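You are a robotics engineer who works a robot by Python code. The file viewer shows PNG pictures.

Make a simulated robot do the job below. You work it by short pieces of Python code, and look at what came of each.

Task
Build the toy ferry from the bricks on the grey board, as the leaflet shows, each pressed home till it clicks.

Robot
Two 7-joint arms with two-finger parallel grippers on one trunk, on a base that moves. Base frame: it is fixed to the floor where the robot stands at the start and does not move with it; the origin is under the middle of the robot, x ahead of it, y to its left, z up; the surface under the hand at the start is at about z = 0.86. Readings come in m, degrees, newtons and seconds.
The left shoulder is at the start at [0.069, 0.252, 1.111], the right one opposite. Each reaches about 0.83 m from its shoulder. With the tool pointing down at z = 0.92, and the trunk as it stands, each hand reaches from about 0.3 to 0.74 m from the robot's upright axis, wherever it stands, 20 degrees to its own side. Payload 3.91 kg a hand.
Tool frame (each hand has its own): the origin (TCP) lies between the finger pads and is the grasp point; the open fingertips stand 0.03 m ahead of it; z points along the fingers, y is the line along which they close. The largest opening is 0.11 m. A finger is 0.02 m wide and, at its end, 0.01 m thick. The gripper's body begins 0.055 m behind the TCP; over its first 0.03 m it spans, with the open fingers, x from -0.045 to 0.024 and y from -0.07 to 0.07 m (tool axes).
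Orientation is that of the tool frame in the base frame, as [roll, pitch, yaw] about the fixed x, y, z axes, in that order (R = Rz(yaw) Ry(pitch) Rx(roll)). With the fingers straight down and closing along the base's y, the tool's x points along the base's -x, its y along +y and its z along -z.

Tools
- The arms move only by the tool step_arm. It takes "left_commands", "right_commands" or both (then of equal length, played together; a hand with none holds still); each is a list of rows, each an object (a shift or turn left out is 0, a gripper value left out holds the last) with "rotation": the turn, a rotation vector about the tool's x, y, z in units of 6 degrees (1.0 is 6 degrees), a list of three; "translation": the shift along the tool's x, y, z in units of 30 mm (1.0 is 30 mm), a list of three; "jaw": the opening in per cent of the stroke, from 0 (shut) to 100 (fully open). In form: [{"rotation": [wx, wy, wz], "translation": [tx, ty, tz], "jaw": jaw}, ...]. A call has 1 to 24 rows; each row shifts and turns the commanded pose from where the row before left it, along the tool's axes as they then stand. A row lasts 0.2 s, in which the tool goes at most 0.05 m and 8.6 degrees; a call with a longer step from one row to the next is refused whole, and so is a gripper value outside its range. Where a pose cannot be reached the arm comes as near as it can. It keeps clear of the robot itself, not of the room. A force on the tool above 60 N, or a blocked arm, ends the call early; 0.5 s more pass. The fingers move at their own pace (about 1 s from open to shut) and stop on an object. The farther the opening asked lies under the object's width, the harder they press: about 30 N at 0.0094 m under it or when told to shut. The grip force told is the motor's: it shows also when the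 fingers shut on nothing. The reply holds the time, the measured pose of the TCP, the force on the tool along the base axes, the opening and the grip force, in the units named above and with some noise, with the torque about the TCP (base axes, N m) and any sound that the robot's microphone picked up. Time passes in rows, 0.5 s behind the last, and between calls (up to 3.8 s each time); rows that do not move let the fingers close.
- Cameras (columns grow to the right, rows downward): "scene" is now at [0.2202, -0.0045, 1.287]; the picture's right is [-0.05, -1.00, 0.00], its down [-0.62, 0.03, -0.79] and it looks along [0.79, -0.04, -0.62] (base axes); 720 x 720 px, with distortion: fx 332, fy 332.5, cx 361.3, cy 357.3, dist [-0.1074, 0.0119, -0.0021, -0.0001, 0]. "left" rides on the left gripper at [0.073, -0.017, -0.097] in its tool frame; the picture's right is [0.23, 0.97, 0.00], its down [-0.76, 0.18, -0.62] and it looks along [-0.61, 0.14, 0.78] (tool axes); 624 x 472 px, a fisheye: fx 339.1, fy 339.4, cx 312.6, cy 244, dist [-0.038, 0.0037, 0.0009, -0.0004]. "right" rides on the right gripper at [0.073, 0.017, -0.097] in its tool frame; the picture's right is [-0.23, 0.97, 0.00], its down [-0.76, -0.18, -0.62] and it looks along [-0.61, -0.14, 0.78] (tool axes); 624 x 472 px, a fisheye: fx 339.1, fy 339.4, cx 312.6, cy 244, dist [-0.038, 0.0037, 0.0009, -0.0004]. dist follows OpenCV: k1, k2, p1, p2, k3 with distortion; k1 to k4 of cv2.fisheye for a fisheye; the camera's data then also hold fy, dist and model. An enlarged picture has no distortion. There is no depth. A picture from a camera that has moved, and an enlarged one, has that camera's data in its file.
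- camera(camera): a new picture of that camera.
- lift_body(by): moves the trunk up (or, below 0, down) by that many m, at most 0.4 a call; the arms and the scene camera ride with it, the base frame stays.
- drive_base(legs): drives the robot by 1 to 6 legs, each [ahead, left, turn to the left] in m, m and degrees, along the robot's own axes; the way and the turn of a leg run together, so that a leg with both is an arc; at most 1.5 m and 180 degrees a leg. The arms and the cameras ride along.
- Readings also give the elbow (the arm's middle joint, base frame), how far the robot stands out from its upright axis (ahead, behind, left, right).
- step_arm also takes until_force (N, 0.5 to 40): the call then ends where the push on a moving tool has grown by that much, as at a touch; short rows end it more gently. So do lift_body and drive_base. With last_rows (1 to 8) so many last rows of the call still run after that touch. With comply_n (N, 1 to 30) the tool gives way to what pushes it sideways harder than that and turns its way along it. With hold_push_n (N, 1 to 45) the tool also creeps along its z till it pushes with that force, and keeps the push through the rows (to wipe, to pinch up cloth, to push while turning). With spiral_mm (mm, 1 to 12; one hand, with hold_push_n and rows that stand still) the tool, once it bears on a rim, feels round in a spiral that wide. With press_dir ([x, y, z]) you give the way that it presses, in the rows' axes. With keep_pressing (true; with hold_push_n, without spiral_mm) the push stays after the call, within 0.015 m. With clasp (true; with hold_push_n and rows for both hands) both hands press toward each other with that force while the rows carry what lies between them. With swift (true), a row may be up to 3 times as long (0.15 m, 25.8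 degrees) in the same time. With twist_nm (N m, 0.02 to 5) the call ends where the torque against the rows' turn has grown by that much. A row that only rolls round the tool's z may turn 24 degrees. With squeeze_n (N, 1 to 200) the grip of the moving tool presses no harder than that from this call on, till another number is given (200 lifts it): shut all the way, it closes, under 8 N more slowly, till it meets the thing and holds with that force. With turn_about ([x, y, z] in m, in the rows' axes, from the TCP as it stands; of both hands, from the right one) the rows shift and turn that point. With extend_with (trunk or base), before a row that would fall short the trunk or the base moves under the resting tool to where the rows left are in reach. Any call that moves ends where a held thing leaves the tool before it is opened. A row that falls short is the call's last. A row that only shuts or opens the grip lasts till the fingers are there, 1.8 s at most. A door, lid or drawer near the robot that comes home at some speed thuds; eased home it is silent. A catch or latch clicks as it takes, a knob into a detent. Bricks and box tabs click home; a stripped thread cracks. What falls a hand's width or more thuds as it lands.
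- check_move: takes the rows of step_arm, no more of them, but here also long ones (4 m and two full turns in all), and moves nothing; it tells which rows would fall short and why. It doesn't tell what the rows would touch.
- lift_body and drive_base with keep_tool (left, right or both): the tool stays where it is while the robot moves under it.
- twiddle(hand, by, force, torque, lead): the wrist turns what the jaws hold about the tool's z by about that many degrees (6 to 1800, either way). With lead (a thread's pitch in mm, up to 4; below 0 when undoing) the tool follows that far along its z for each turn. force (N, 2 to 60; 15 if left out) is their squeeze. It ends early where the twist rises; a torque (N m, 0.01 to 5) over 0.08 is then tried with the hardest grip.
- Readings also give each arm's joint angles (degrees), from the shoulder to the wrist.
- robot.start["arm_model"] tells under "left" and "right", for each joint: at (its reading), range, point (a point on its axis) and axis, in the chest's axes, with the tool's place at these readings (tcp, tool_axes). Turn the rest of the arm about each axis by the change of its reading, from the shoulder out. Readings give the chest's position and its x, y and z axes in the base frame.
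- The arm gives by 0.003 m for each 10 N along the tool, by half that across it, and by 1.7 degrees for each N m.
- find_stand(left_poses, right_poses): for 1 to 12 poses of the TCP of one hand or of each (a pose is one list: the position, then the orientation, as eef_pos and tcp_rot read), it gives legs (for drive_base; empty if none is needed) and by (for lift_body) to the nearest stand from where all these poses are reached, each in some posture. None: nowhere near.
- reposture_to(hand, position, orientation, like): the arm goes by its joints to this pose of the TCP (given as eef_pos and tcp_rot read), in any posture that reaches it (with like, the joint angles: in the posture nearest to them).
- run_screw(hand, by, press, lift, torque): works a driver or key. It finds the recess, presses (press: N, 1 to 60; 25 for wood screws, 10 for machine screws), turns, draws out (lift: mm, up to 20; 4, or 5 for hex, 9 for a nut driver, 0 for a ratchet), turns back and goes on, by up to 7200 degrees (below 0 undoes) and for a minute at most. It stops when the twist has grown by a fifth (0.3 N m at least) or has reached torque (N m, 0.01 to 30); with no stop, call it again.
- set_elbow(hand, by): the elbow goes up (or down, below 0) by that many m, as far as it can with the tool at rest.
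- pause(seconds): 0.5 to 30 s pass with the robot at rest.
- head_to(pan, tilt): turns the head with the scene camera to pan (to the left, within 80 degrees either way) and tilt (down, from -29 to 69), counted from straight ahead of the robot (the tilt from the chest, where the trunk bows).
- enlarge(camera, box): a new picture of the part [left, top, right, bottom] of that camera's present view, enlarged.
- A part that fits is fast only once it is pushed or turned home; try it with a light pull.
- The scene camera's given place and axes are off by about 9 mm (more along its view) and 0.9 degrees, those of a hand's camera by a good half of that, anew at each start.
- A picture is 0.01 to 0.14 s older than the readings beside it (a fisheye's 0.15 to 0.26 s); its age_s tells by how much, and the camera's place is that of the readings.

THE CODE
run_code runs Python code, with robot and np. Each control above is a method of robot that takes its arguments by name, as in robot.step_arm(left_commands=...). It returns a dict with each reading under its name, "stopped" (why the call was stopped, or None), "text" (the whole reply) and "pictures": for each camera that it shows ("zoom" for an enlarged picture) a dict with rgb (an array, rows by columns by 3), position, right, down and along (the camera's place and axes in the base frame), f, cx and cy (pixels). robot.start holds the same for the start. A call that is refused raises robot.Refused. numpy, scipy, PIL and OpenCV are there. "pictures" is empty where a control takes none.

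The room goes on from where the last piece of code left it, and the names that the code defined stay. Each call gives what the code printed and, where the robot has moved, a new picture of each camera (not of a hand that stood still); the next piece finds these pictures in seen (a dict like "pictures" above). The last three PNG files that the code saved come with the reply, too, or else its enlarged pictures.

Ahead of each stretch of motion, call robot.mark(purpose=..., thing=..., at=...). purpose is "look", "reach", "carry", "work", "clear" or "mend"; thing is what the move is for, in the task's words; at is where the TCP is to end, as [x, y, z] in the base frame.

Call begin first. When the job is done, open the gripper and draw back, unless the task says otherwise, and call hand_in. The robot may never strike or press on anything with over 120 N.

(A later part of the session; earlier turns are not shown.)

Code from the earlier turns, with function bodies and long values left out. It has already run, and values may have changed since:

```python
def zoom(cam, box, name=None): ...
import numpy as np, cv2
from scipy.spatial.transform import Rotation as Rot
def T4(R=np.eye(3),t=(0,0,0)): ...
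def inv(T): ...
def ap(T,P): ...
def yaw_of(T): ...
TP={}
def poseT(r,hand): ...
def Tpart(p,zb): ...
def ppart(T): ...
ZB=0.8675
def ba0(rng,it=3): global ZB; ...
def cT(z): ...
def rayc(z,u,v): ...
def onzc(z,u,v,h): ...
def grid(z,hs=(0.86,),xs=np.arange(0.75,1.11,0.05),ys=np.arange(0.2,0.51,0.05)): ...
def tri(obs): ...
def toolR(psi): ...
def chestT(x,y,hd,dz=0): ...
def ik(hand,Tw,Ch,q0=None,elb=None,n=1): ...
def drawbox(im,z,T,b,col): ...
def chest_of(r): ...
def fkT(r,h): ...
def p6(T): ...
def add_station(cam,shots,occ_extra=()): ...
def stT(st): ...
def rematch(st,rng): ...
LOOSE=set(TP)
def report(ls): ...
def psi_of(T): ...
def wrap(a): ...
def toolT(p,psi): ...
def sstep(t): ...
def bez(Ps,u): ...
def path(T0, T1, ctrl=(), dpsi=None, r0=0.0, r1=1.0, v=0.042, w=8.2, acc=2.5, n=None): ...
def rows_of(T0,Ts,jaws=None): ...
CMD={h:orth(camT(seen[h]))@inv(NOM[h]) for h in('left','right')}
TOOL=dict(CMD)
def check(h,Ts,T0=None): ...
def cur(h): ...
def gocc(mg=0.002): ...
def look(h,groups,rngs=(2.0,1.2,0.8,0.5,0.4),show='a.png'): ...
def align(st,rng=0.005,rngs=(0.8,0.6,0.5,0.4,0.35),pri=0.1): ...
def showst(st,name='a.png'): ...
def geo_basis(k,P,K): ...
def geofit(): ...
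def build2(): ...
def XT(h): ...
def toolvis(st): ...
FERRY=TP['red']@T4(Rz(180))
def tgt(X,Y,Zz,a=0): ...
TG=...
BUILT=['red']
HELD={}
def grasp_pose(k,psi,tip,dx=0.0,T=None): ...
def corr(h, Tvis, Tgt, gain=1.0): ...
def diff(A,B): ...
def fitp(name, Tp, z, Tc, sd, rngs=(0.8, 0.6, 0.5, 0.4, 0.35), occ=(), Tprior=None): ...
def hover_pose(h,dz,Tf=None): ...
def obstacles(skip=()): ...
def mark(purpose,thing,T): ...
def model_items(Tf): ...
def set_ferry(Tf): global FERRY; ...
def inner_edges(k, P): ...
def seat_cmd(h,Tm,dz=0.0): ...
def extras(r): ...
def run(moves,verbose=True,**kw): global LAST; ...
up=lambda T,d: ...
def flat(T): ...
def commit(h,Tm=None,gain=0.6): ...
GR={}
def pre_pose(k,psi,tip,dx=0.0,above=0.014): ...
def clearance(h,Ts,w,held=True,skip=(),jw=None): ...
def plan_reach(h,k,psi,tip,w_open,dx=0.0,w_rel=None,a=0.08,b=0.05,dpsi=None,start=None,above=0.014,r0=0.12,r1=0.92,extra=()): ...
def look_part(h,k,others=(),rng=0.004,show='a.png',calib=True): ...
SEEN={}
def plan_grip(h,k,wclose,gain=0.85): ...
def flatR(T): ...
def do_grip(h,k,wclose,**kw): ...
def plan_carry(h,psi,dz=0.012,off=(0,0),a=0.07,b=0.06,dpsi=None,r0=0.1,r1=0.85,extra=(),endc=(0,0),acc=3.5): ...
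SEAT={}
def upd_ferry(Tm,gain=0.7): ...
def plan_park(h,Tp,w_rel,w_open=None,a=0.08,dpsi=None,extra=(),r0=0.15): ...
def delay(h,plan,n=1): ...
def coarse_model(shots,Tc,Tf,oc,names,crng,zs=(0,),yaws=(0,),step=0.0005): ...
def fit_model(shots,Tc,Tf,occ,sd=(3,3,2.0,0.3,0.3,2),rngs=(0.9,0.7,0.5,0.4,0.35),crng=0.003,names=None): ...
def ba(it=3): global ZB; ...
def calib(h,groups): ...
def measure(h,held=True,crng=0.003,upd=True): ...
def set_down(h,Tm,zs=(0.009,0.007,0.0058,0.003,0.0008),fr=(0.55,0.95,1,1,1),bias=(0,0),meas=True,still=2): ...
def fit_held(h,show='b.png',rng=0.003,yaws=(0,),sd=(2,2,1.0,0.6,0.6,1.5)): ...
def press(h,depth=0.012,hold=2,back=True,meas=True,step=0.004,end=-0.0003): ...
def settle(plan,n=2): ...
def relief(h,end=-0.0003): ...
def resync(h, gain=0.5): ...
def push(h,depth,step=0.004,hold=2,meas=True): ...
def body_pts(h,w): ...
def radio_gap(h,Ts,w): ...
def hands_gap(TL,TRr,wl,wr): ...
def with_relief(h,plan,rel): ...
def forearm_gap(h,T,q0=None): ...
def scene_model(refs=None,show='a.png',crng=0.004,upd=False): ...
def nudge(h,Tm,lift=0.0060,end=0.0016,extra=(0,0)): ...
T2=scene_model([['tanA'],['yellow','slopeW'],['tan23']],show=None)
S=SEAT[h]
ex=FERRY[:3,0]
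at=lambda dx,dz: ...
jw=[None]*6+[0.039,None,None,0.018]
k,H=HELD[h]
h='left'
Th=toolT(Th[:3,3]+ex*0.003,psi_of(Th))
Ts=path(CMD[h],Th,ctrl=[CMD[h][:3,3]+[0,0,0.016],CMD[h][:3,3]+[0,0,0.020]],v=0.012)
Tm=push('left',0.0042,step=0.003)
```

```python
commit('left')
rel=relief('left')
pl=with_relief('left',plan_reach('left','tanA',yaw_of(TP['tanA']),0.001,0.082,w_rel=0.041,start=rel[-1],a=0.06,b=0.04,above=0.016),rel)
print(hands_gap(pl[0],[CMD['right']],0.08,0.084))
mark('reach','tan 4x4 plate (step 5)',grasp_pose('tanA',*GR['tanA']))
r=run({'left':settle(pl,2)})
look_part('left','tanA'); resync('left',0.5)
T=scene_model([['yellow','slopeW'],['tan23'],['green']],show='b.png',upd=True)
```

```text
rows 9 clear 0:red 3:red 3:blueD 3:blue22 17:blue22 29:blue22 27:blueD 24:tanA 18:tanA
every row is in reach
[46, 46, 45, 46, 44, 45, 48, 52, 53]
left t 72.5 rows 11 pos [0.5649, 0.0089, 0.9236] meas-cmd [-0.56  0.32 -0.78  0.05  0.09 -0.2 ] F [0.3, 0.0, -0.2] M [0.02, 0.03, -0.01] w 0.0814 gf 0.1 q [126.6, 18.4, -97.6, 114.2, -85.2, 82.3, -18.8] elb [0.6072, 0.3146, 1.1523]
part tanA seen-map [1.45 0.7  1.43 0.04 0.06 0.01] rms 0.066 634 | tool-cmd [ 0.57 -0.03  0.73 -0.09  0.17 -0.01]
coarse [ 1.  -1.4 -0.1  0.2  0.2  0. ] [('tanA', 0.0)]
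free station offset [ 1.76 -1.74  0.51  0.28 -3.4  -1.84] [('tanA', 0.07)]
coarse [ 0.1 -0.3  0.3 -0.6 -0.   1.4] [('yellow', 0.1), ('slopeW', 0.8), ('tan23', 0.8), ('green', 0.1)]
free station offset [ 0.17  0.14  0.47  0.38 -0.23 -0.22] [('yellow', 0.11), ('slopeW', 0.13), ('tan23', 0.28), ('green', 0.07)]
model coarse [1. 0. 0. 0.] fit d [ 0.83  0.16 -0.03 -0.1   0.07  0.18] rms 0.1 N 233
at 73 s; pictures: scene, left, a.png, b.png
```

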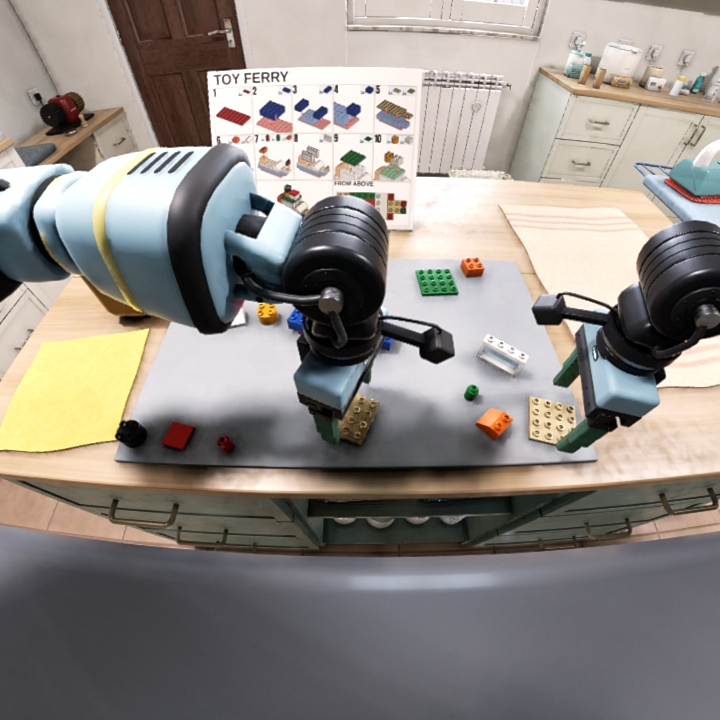

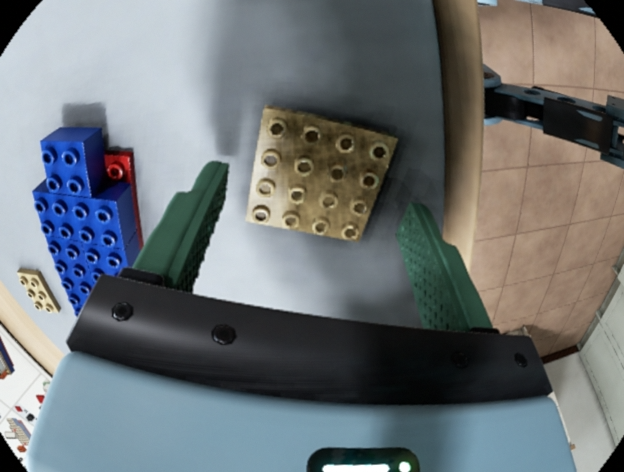

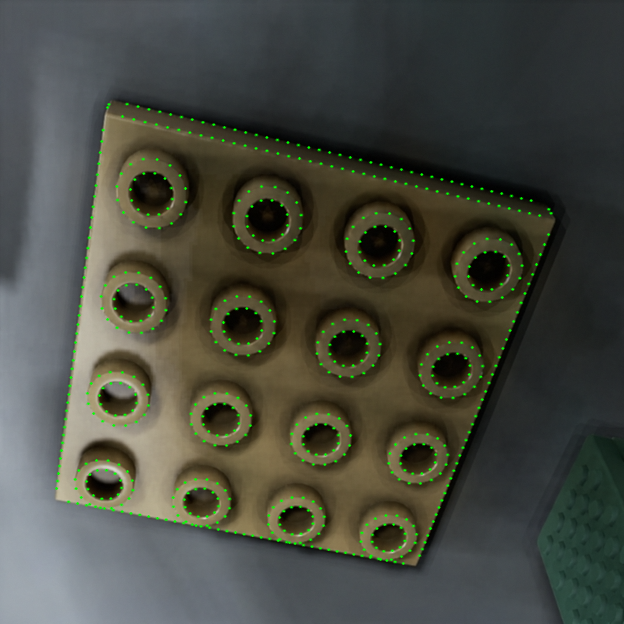

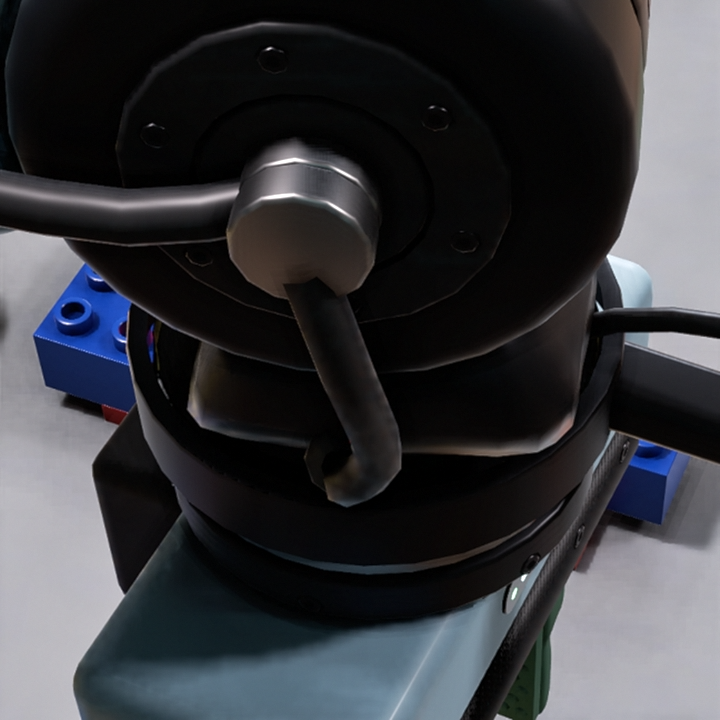

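```python
def grip_flat(h,k,wclose,back=0.001):
    psi,tip,dx=GR[k]; T1=SEEN[k]; dyaw=wrap(yaw_of(T1)-yaw_of(TP[k]))
    G=grasp_pose(k,psi+dyaw,0.0,dx,T=T1); Gc=corr(h,TOOL[h],G,1.0); Gc=toolT(Gc[:3,3],psi_of(Gc))
    T0=CMD[h]; d0=T0[2,3]-Gc[2,3]; zs=list(np.linspace(d0,0.004,5)[1:])+[0.002,0.0,-0.002,-0.004]
    Ts=[]
    for i,zz in enumerate(zs):
        f=min(1,(i+1)/2); p=T0[:3,3]+f*(Gc[:3,3]-T0[:3,3]); p[2]=Gc[2,3]+zz; Ts.append(toolT(p,psi_of(T0)+f*wrap(psi_of(Gc)-psi_of(T0))))
    Ts+=[up(Ts[-1],back),up(Ts[-1],back)]; jw=[None]*(len(Ts)-1)+[wclose]
    r=run({h:(Ts,jw)},until_force=3,last_rows=2)
    cur(h); zc=0.4*TOOL[h][2,3]+0.35*poseT(r,h)[2,3]+0.25*fkT(r,h)[2,3]; CMD[h][2,3]=zc
    print('tcp z over board minus 30:',round((zc-ZB-0.03)*1000,1))
    HELD[h]=(k,inv(up(G,back))@flatR(T1)); fit_held(h); return r
r=grip_flat('left','tanA',0.05)
```

```text
** stopped: None ['a touch in row 7; it went on from row 9']
left t 75.1 rows 10 pos [0.5653, 0.0107, 0.901] meas-cmd [-1.14  1.4   5.65  0.05  0.09 -0.19] F [0.4, -0.2, 0.2] M [0.0, 0.01, 0.03] w 0.0627 gf 30.5 q [124.4, 18.5, -99.4, 114.4, -88.2, 80.9, -18.6] elb [0.6024, 0.3118, 1.1377]
tcp z over board minus 30: 3.5
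held tanA pos [ 0.58 -0.04 33.09] tilt [ 0.1  -0.09] yaw -0.03 rms 0.073 594 over board 0.5
at 75 s; pictures: scene, left, b.png
```

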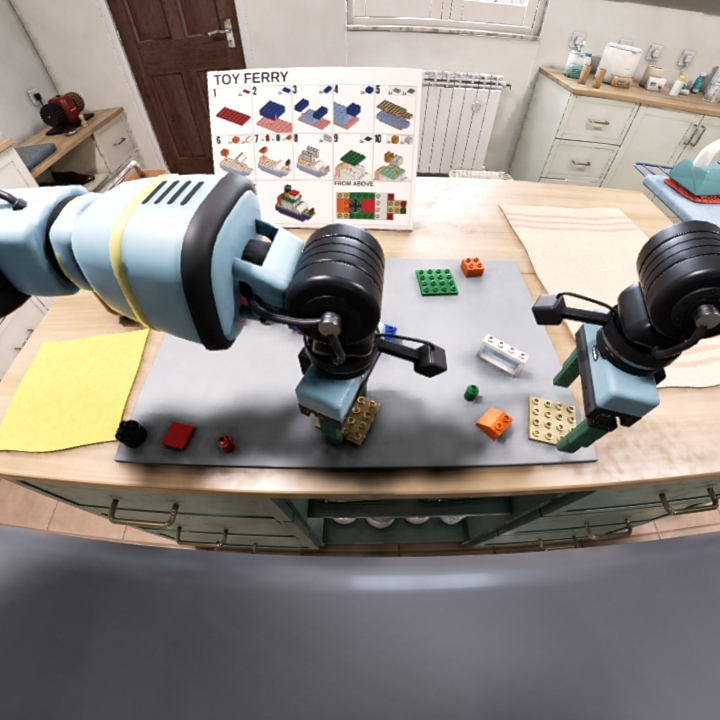

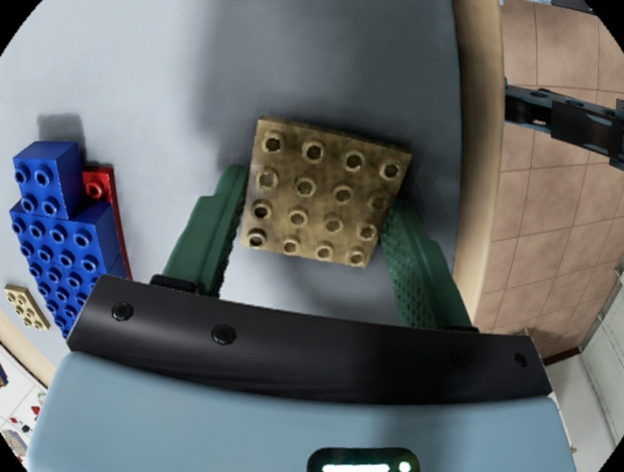

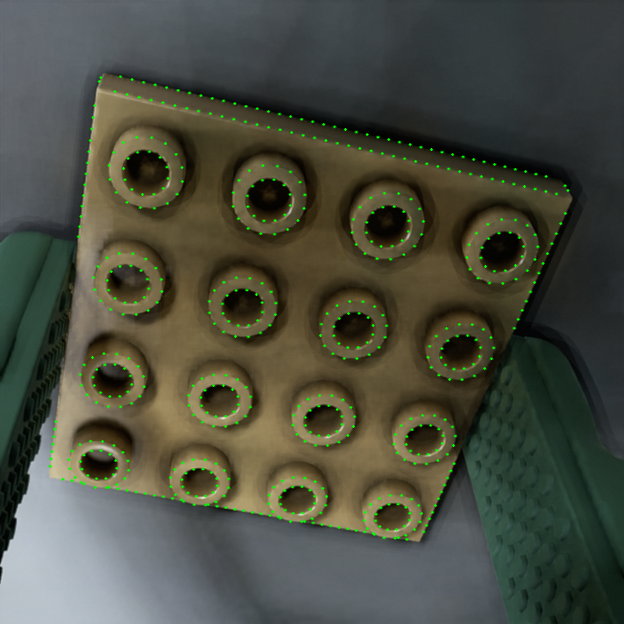

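```python
TG['tanA'],TG['tanB']=TG['tanB'],TG['tanA']
Ts=plan_carry('left',60.5,a=0.06,b=0.035,dz=0.010)
mark('carry','tan 4x4 plate (step 5)',hover_pose('left',0))
r=run({'left':settle((Ts,None),3)})
Tm=measure('left')
```

```text
rows 8 clear 50:blueD 51:blueD 39:blueD 26:blueB 25:blueD 23:blue22 11:blueD 5:blueD
every row is in reach
left t 77.4 rows 11 pos [0.7022, -0.0124, 0.9368] meas-cmd [-1.51  1.41  0.43  0.05  0.09 -0.36] F [0.0, -0.6, -0.4] M [-0.02, 0.01, 0.0] w 0.0627 gf 30.4 q [124.6, 12.9, -96.4, 82.8, -83.5, 85.8, -42.2] elb [0.6078, 0.2788, 1.1455]
held tanA pos [ 0.61 -0.05 32.97] tilt [ 0.29 -0.01] yaw 0.0 rms 0.059 591 over board 36.3
model coarse [-1. -1.  0.  0.] fit d [-0.84 -1.17  0.61 -0.13 -0.1  -0.09] rms 0.103 N 742 
model coarse [0. 0. 0. 0.] fit d [-0.01 -0.08  0.17  0.02  0.03  0.02] rms 0.079 N 923 
>> held vs seat (ferry axes): mm [ 0.19 -1.44  9.91] tilt [0.23 0.02] yaw -0.08 | tool-cmd [-1.85  1.9   0.59 -0.06  0.17 -0.12]
at 77 s; pictures: scene, left, a.png
```

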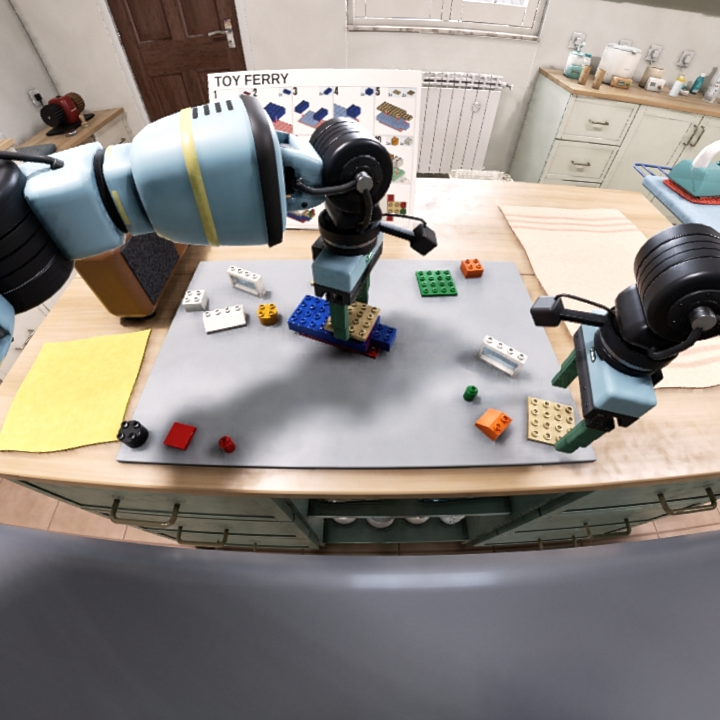

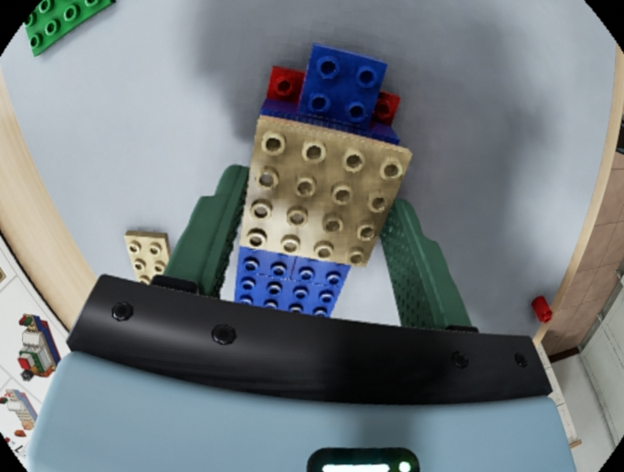

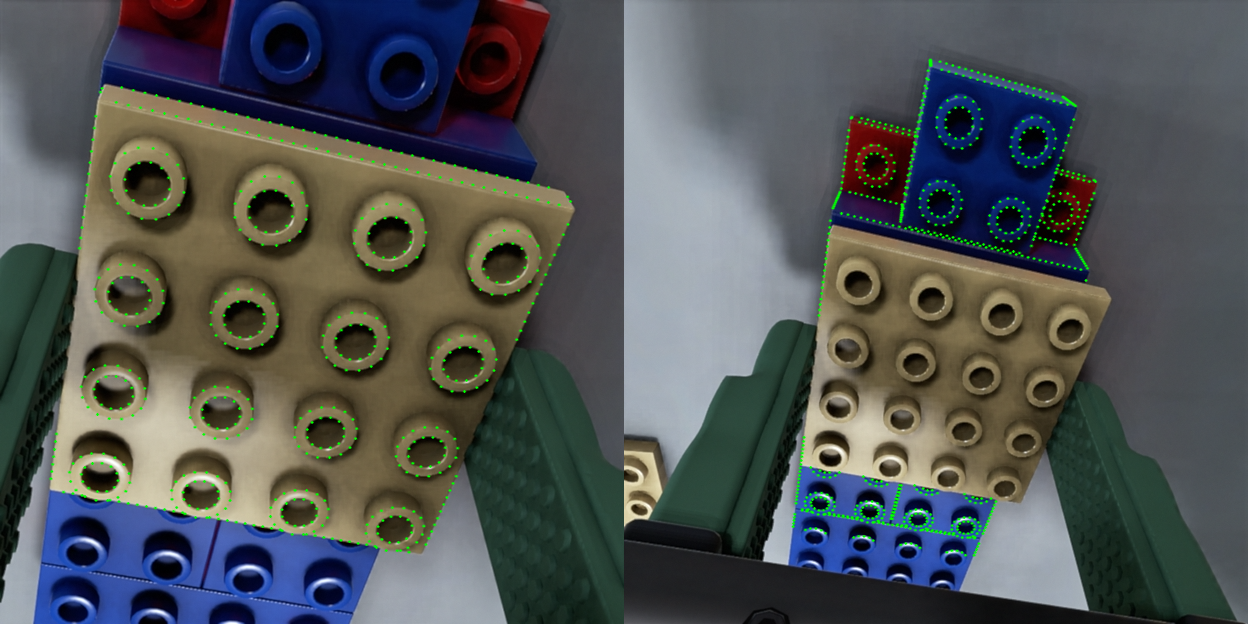

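```python
resync('left',0.6)
Tm=set_down('left',Tm,zs=(0.008,0.006,0.003,0.0),fr=(0.9,1,1,1))
```

```text
left t 78.7 rows 6 pos [0.7046, -0.0138, 0.9305] meas-cmd [ 0.44 -0.53  3.88  0.2  -0.13 -0.07] F [-0.1, 1.0, 6.6] M [0.06, 0.04, -0.13] w 0.0627 gf 29.8 q [123.9, 12.7, -96.6, 82.5, -84.1, 85.2, -42.1] elb [0.6061, 0.2778, 1.1434]
held tanA pos [ 0.61 -0.05 32.98] tilt [ 0.3  -0.01] yaw -0.01 rms 0.059 592 over board 30.4
model coarse [0.5 1.  1.5 0. ] fit d [ 0.6   0.72  1.08 -0.07 -0.01  0.12] rms 0.116 N 747 
model coarse [0. 0. 0. 0.] fit d [ 0.01 -0.1   0.16  0.04 -0.07  0.03] rms 0.093 N 844 
>> held vs seat (ferry axes): mm [0.07 0.   3.56] tilt [ 0.22 -0.08] yaw -0.02 | tool-cmd [-0.55 -0.54  4.46  0.03 -0.1   0.1 ]
at 79 s; pictures: scene, left, a.png
```

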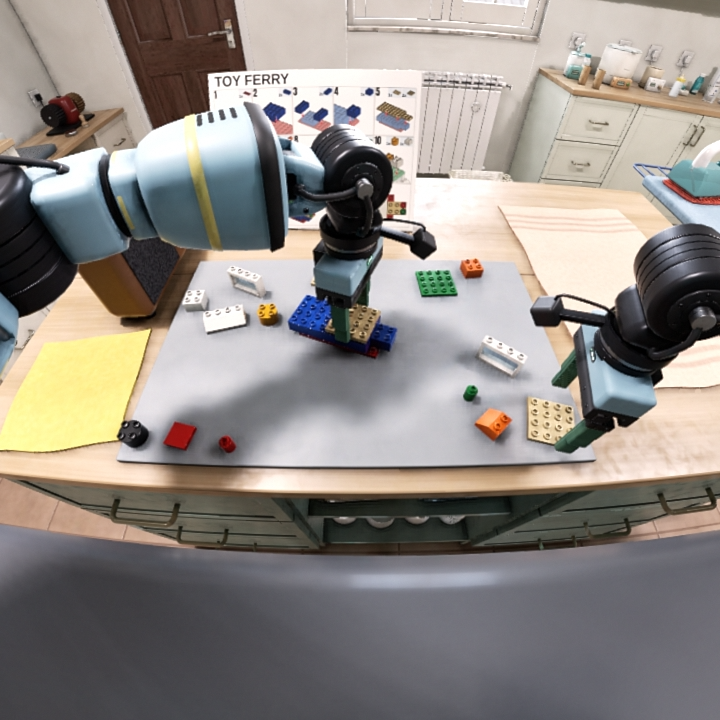

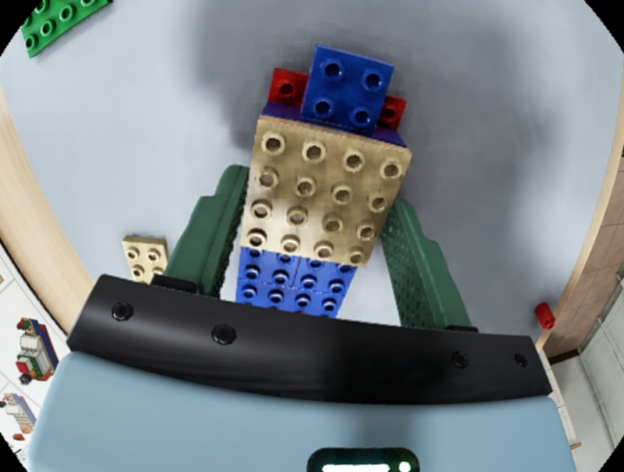

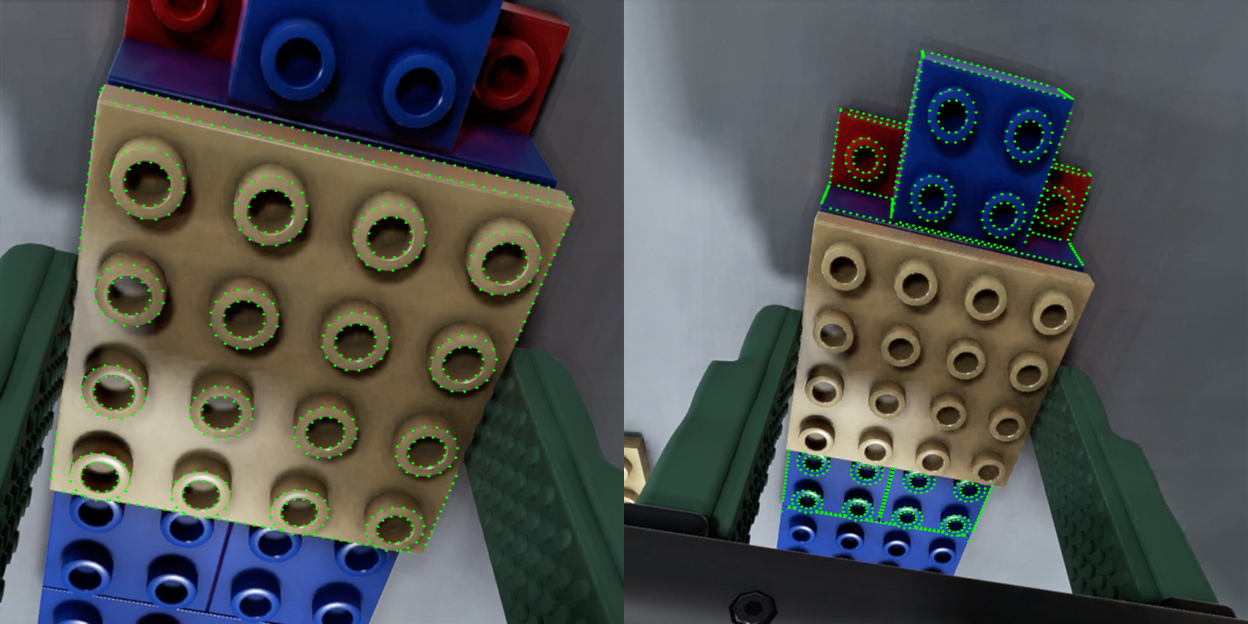

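```python
mark('work','tan 4x4 plate (step 5)',SEAT['left'])
Tm=push('left',0.017)
```

```text
left t 80.2 rows 7 pos [0.7038, -0.0134, 0.9287] meas-cmd [-0.36 -0.13 19.08  0.14 -0.44  0.13] F [-1.9, 4.9, 36.5] M [0.16, 0.12, -0.09] w 0.0627 gf 30.1 q [123.6, 12.7, -96.6, 82.3, -84.6, 85.0, -42.1] elb [0.6075, 0.2751, 1.141]
mean force [-1.91, 4.91, 36.49]
held tanA pos [ 5.500e-01 -1.000e-02  3.269e+01] tilt [ 0.07 -0.13] yaw 0.11 rms 0.057 592 over board 28.8
model coarse [-0.5  1.   0.   0. ] fit d [-0.34  0.83  0.18 -0.03  0.03 -0.  ] rms 0.11 N 746 
model coarse [0. 0. 0. 0.] fit d [ 0.02 -0.11  0.19  0.02 -0.07  0.02] rms 0.084 N 898 
>> held vs seat (ferry axes): mm [0.05 0.04 2.85] tilt [-0.   -0.42] yaw -0.02 | tool-cmd [-0.1  -0.25 19.57 -0.17 -0.54  0.18]
at 80 s; pictures: scene, a.png
```

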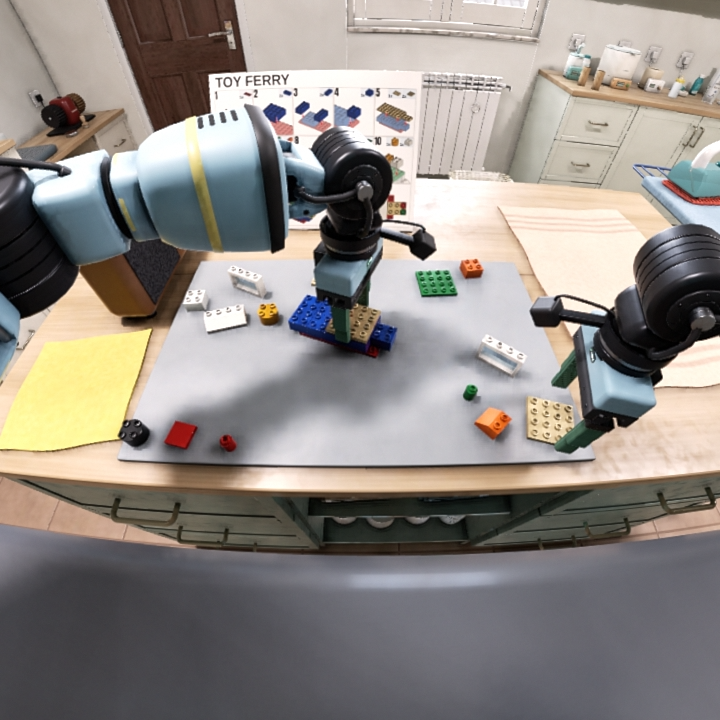

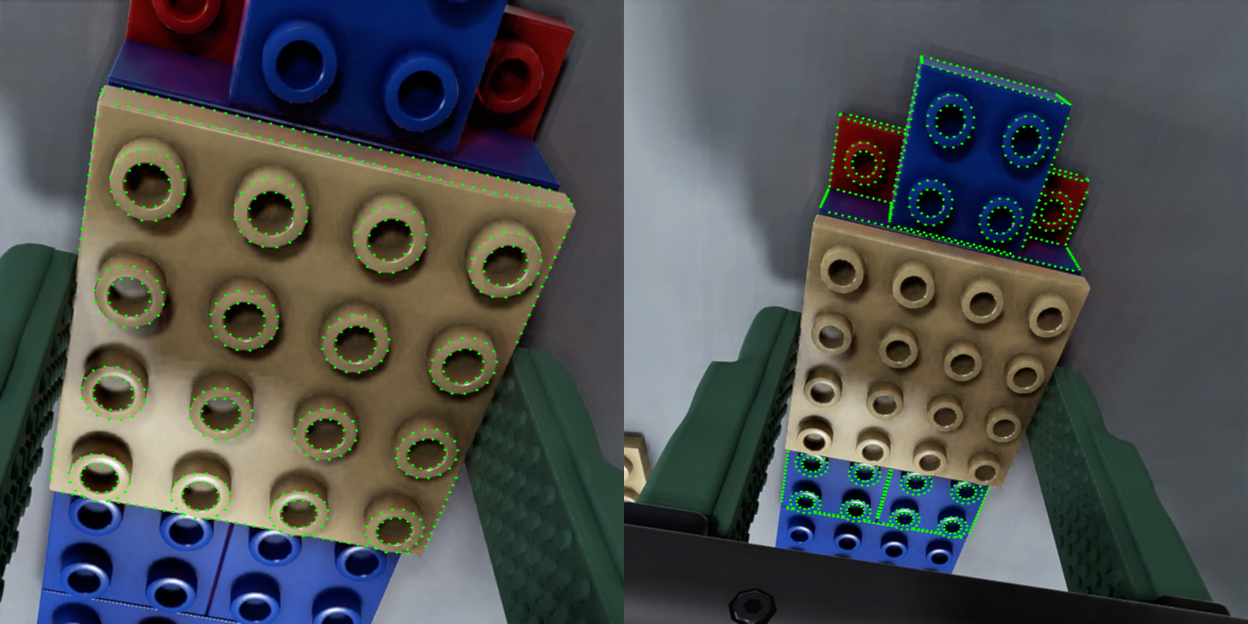

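```python
Tm=push('left',0.0245,step=0.003,hold=3)
```

```text
left t 81.5 rows 6 pos [0.7035, -0.0129, 0.9243] meas-cmd [-0.66  0.37 22.18  0.14 -0.44  0.13] F [-1.3, 5.9, 44.2] M [0.25, 0.22, -0.08] w 0.0627 gf 29.9 q [123.2, 12.6, -96.8, 82.1, -84.8, 84.8, -42.1] elb [0.6056, 0.2765, 1.1378]
mean force [-1.79, 5.82, 43.93]
held tanA pos [ 4.20e-01 -3.00e-02  3.17e+01] tilt [-0.07 -0.03] yaw 0.17 rms 0.064 598 over board 25.5
model coarse [1.  0.5 0.  0. ] fit d [ 0.97  0.13 -0.33 -0.05 -0.18  0.07] rms 0.105 N 689 
model coarse [0. 0. 0. 0.] fit d [-0.   -0.12  0.08  0.02 -0.03  0.02] rms 0.092 N 820 
>> held vs seat (ferry axes): mm [-0.02  0.06  0.12] tilt [ 0.   -0.41] yaw -0.03 | tool-cmd [-0.77 -1.11 22.79 -0.12 -0.43  0.32]
at 82 s; pictures: scene, left, a.png
```

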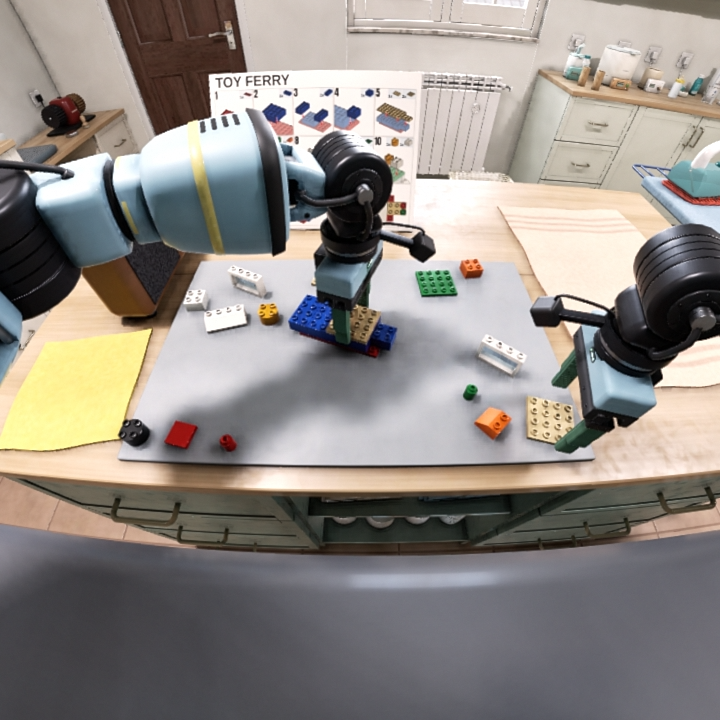

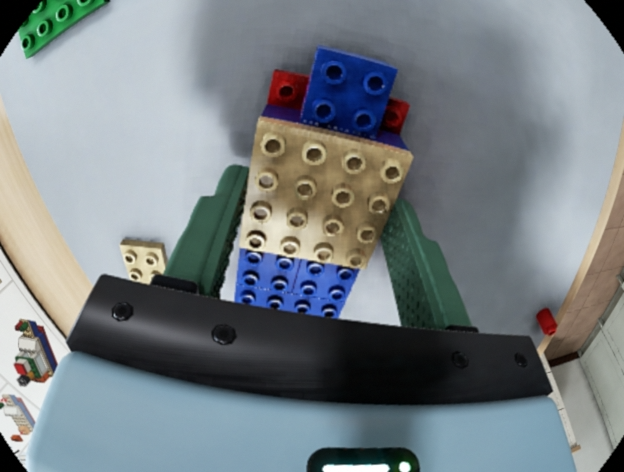

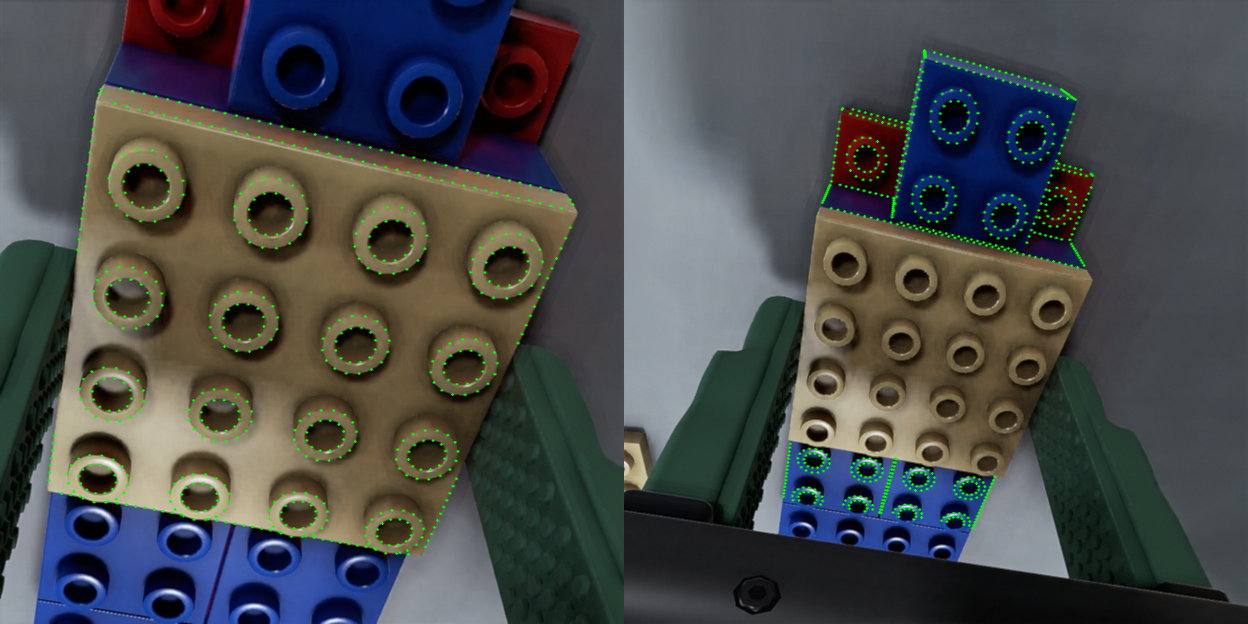

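```python
def rock(T,axis,deg,pivot):
    R=Rot.from_rotvec(np.array(axis)*np.radians(deg)).as_matrix(); return T4(R@T[:3,:3],pivot+R@(T[:3,3]-pivot))
h='left'; C=up(CMD[h],-0.001); piv=ap(C,[0,0,0.03]); ex=FERRY[:3,0]
Ts=[rock(C,ex,a,piv) for a in(-0.4,-0.8,-0.8,-0.8)]
r=run({h:(Ts,None)}); Tm=measure(h)
```

```text
left t 82.4 rows 4 pos [0.7037, -0.0131, 0.9241] meas-cmd [-0.83  0.38 22.98 -0.28 -1.    0.03] F [-2.6, 6.9, 46.1] M [0.14, 0.09, 0.02] w 0.0627 gf 30.2 q [123.1, 12.4, -96.7, 81.6, -84.7, 85.0, -42.4] elb [0.6066, 0.2783, 1.138]
held tanA pos [ 0.47 -0.04 31.51] tilt [-0.15  0.18] yaw 0.15 rms 0.062 597 over board 26.5
model coarse [0.5 0.  0.  0. ] fit d [ 0.71  0.01  0.62 -0.04 -0.16  0.01] rms 0.109 N 681 
model coarse [0. 0. 0. 0.] fit d [ 0.   -0.12  0.09  0.   -0.03  0.03] rms 0.095 N 807 
>> held vs seat (ferry axes): mm [0.03 0.09 0.16] tilt [-0.09 -0.34] yaw -0.01 | tool-cmd [-1.25 -1.25 24.6  -0.35 -0.88  0.32]
at 82 s; pictures: scene, a.png
```

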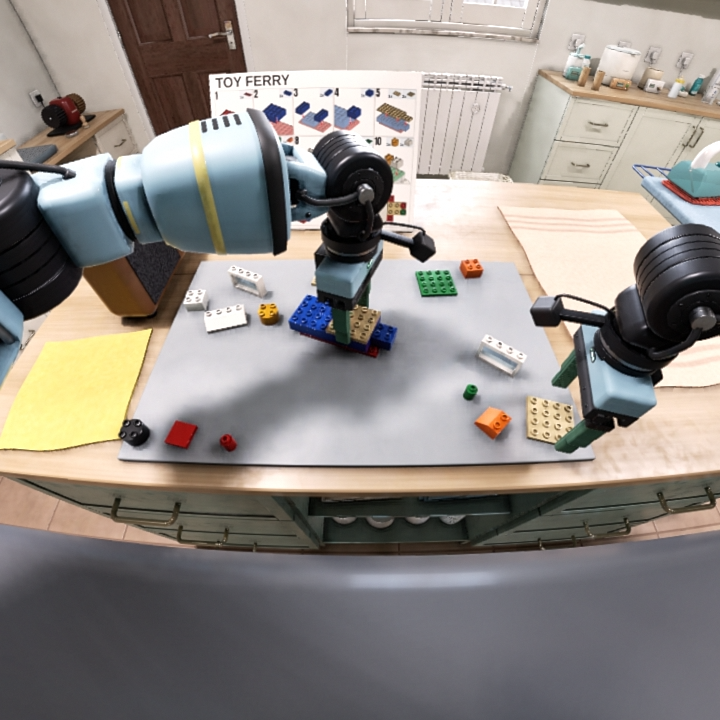

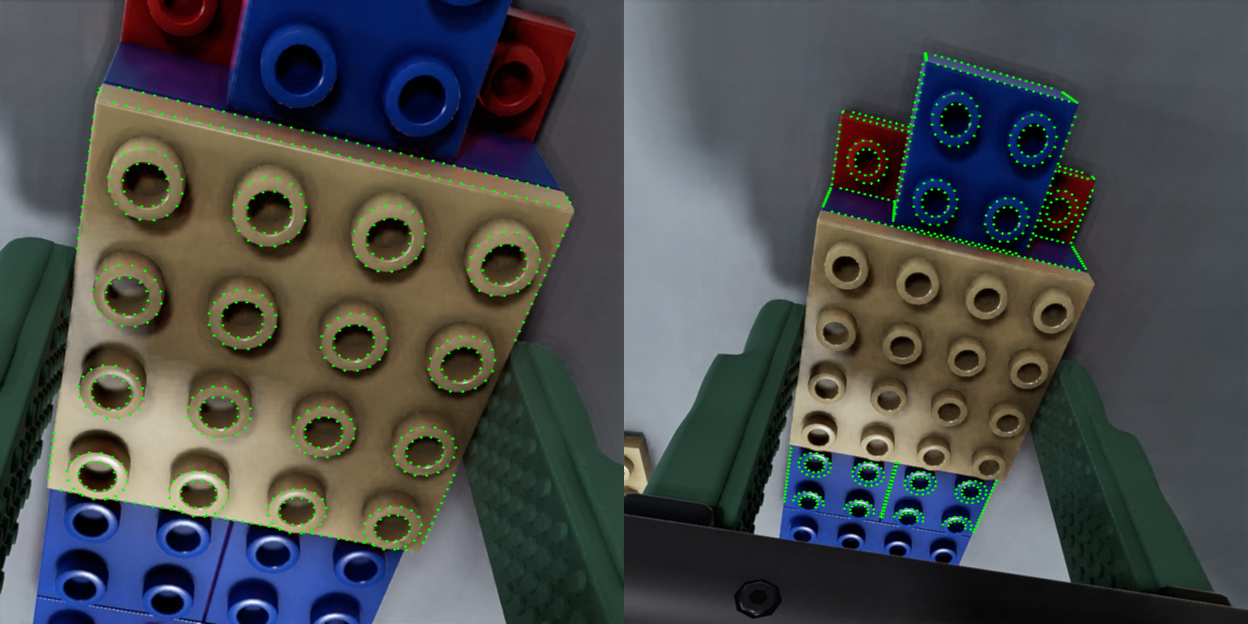

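```python
h='left'; S=SEAT[h]; Sr=rock(S,ex,-0.4,ap(S,[0,0,0.03]))
Ts=[up(Sr,d) for d in(-0.020,-0.014,-0.008,-0.003)]+[up(S,-0.0015),up(S,-0.0015),up(S,0.007),up(S,0.015),up(S,0.015)]
jw=[None]*5+[0.071,None,None,0.038]
Ts+=[up(Sr,d) for d in(0.010,0.005,0.0,-0.005,-0.010,-0.014,-0.0175,-0.0175,-0.0175)]; jw+=[None]*9
r=run({h:(Ts,jw)}); print(r.get('left_mean force'))
HT=HELD.pop(h); BUILT.append('tanA'); LOOSE.discard('tanA'); set_ferry(FERRY)
z=zoom('scene',[290,275,400,365],'a.png')
```

```text
** stopped: None ['heard: click']
left t 87.1 rows 18 pos [0.7045, -0.0131, 0.9355] meas-cmd [ 0.15  0.28 26.38 -0.14 -0.74  0.03] F [-1.8, 7.3, 50.8] M [0.26, 0.25, -0.05] w 0.0378 gf 0.0 q [123.7, 12.5, -95.7, 81.6, -84.4, 86.2, -42.5] elb [0.6089, 0.2803, 1.1411]
[-1.19, 5.76, 51.08]
at 87 s; pictures: scene, left, a.png
```

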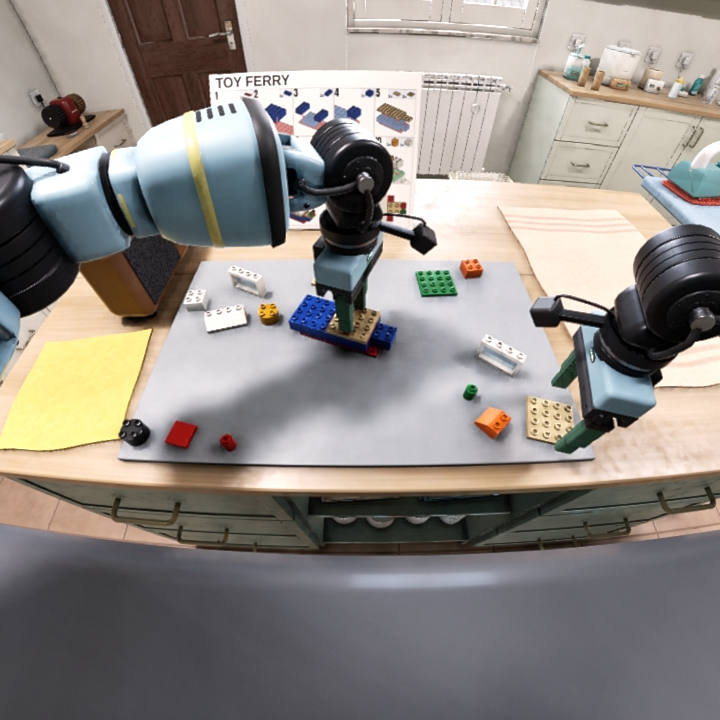

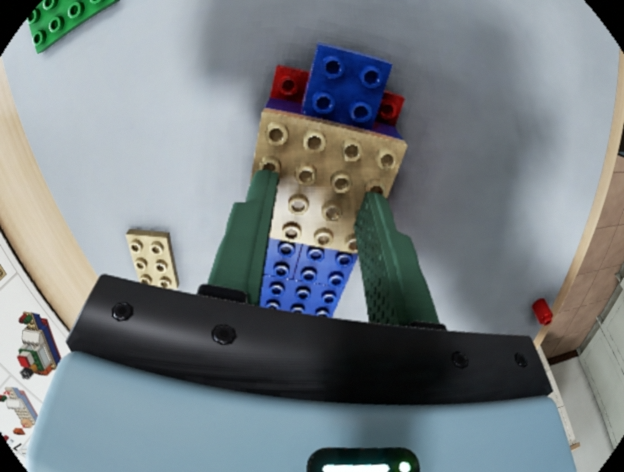

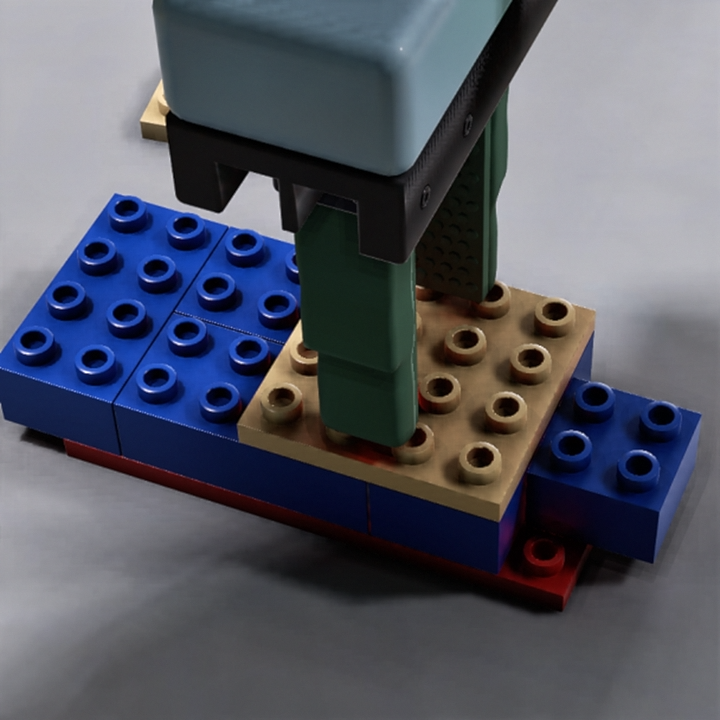

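```python
h='left'
rel=[up(Sr,d) for d in(-0.012,-0.005,0.003)]+[up(S,0.012)]
Tp=pre_pose('tan23',yaw_of(TP['tan23']),0.003,-0.010,0.016)
Ts=path(rel[-1],Tp,ctrl=[rel[-1][:3,3]+[0,0,0.03],Tp[:3,3]+[0,0,0.045]],r0=0.1,r1=0.9)
Ts=rel+Ts; jw=[None]*len(Ts); jw[5]=0.05
print(clearance(h,Ts,0.038,held=False,jw=jw),check(h,Ts))
mark('reach','tan 2x3 plate (step 5)',grasp_pose('tan23',*GR['tan23']))
r=run({h:settle((Ts,jw),2)})
look_part('left','tan23'); resync('left',0.5)
```

```text
0:blueA 0:blueA 0:blueA 0:tanA 6:tanA 13:tanA 22:tanA 25:tanA 24:blueC 24:tan23 18:tan23 every row is in reach
left t 89.8 rows 13 pos [0.8359, 0.0281, 0.924] meas-cmd [-0.46 -0.55 -0.38  0.32 -0.02  0.13] F [0.7, 0.2, -0.2] M [-0.01, -0.02, 0.01] w 0.05 gf 0.0 q [120.6, 4.7, -95.5, 44.0, -84.9, 87.9, -64.7] elb [0.6057, 0.2357, 1.1262]
part tan23 seen-map [ 0.44  0.51  1.51  0.01 -0.03 -0.1 ] rms 0.066 316 | tool-cmd [-0.41 -0.99  1.76  0.19  0.    0.23]
coarse [ 0.5 -1.2 -0.1  0.2  0.1  0. ] [('tan23', 0.0)]
free station offset [ 0.17 -1.48  1.   -0.34  1.26 -0.46] [('tan23', 0.07)]
at 90 s; pictures: scene, left, a.png
```

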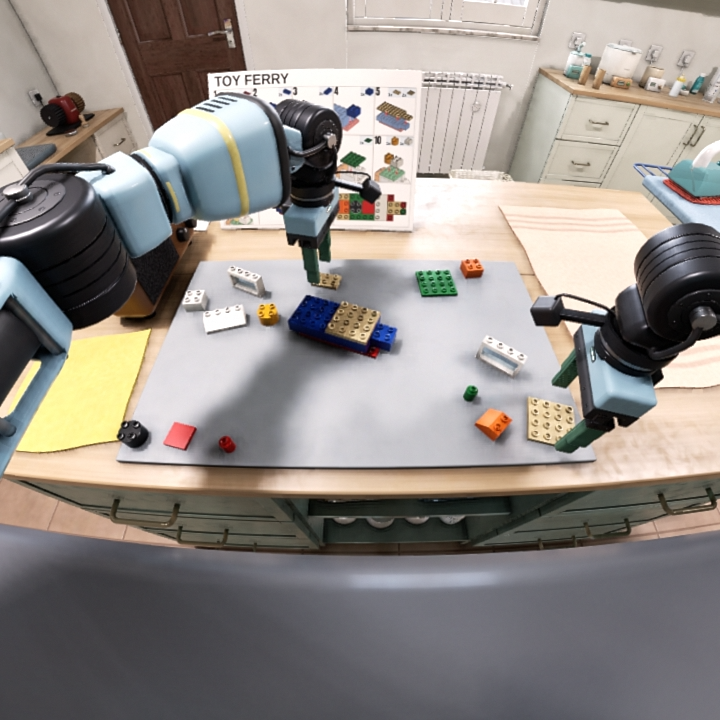

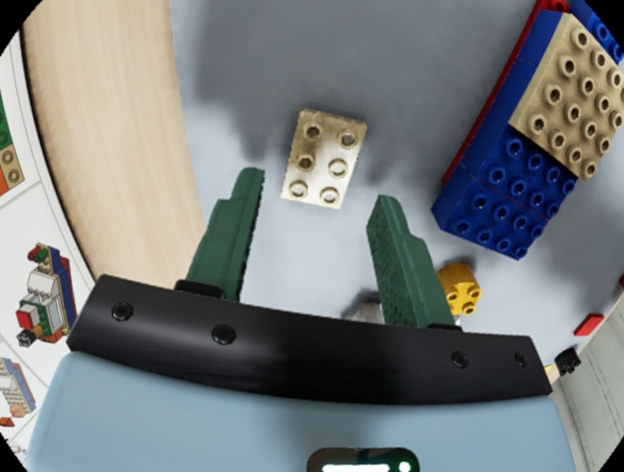

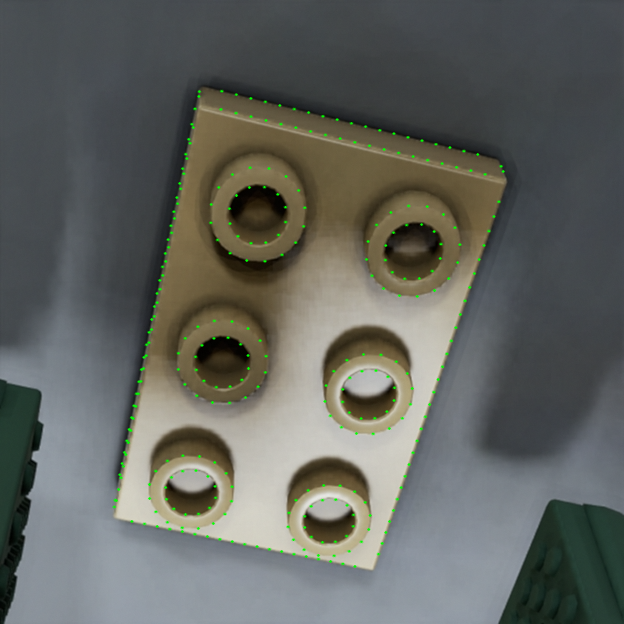

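```python
r=grip_flat('left','tan23',0.018)
assert 0.028<r['left_grip_width']<0.033 and r['left_grasp_force']>25
Ts=plan_carry('left',60.5,a=0.07,b=0.04,dz=0.012,off=(0.001,0))
print(hands_gap(Ts,[CMD['right']],0.032,0.084))
```

```text
** stopped: None ['a touch in row 7; it went on from row 9']
left t 92.7 rows 10 pos [0.8369, 0.03, 0.9002] meas-cmd [-0.04  0.34  5.46  0.19 -0.08 -0.08] F [0.5, -0.2, 0.2] M [0.02, -0.01, 0.01] w 0.031 gf 30.3 q [118.6, 4.8, -96.1, 43.8, -85.8, 85.9, -65.5] elb [0.6047, 0.2318, 1.1131]
tcp z over board minus 30: 3.1
held tan23 pos [11.35 -0.05 32.84] tilt [-0.27 -0.11] yaw 0.08 rms 0.078 272 over board 0.4
rows 9 clear 31:blueC 32:blueC 30:blueC 28:tanA 25:tanA 27:tanA 20:tanA 7:tanA 1:tanA
every row is in reach
[221, 219, 200, 160, 120, 79, 53, 45, 45]
at 93 s; pictures: scene, left, b.png
```

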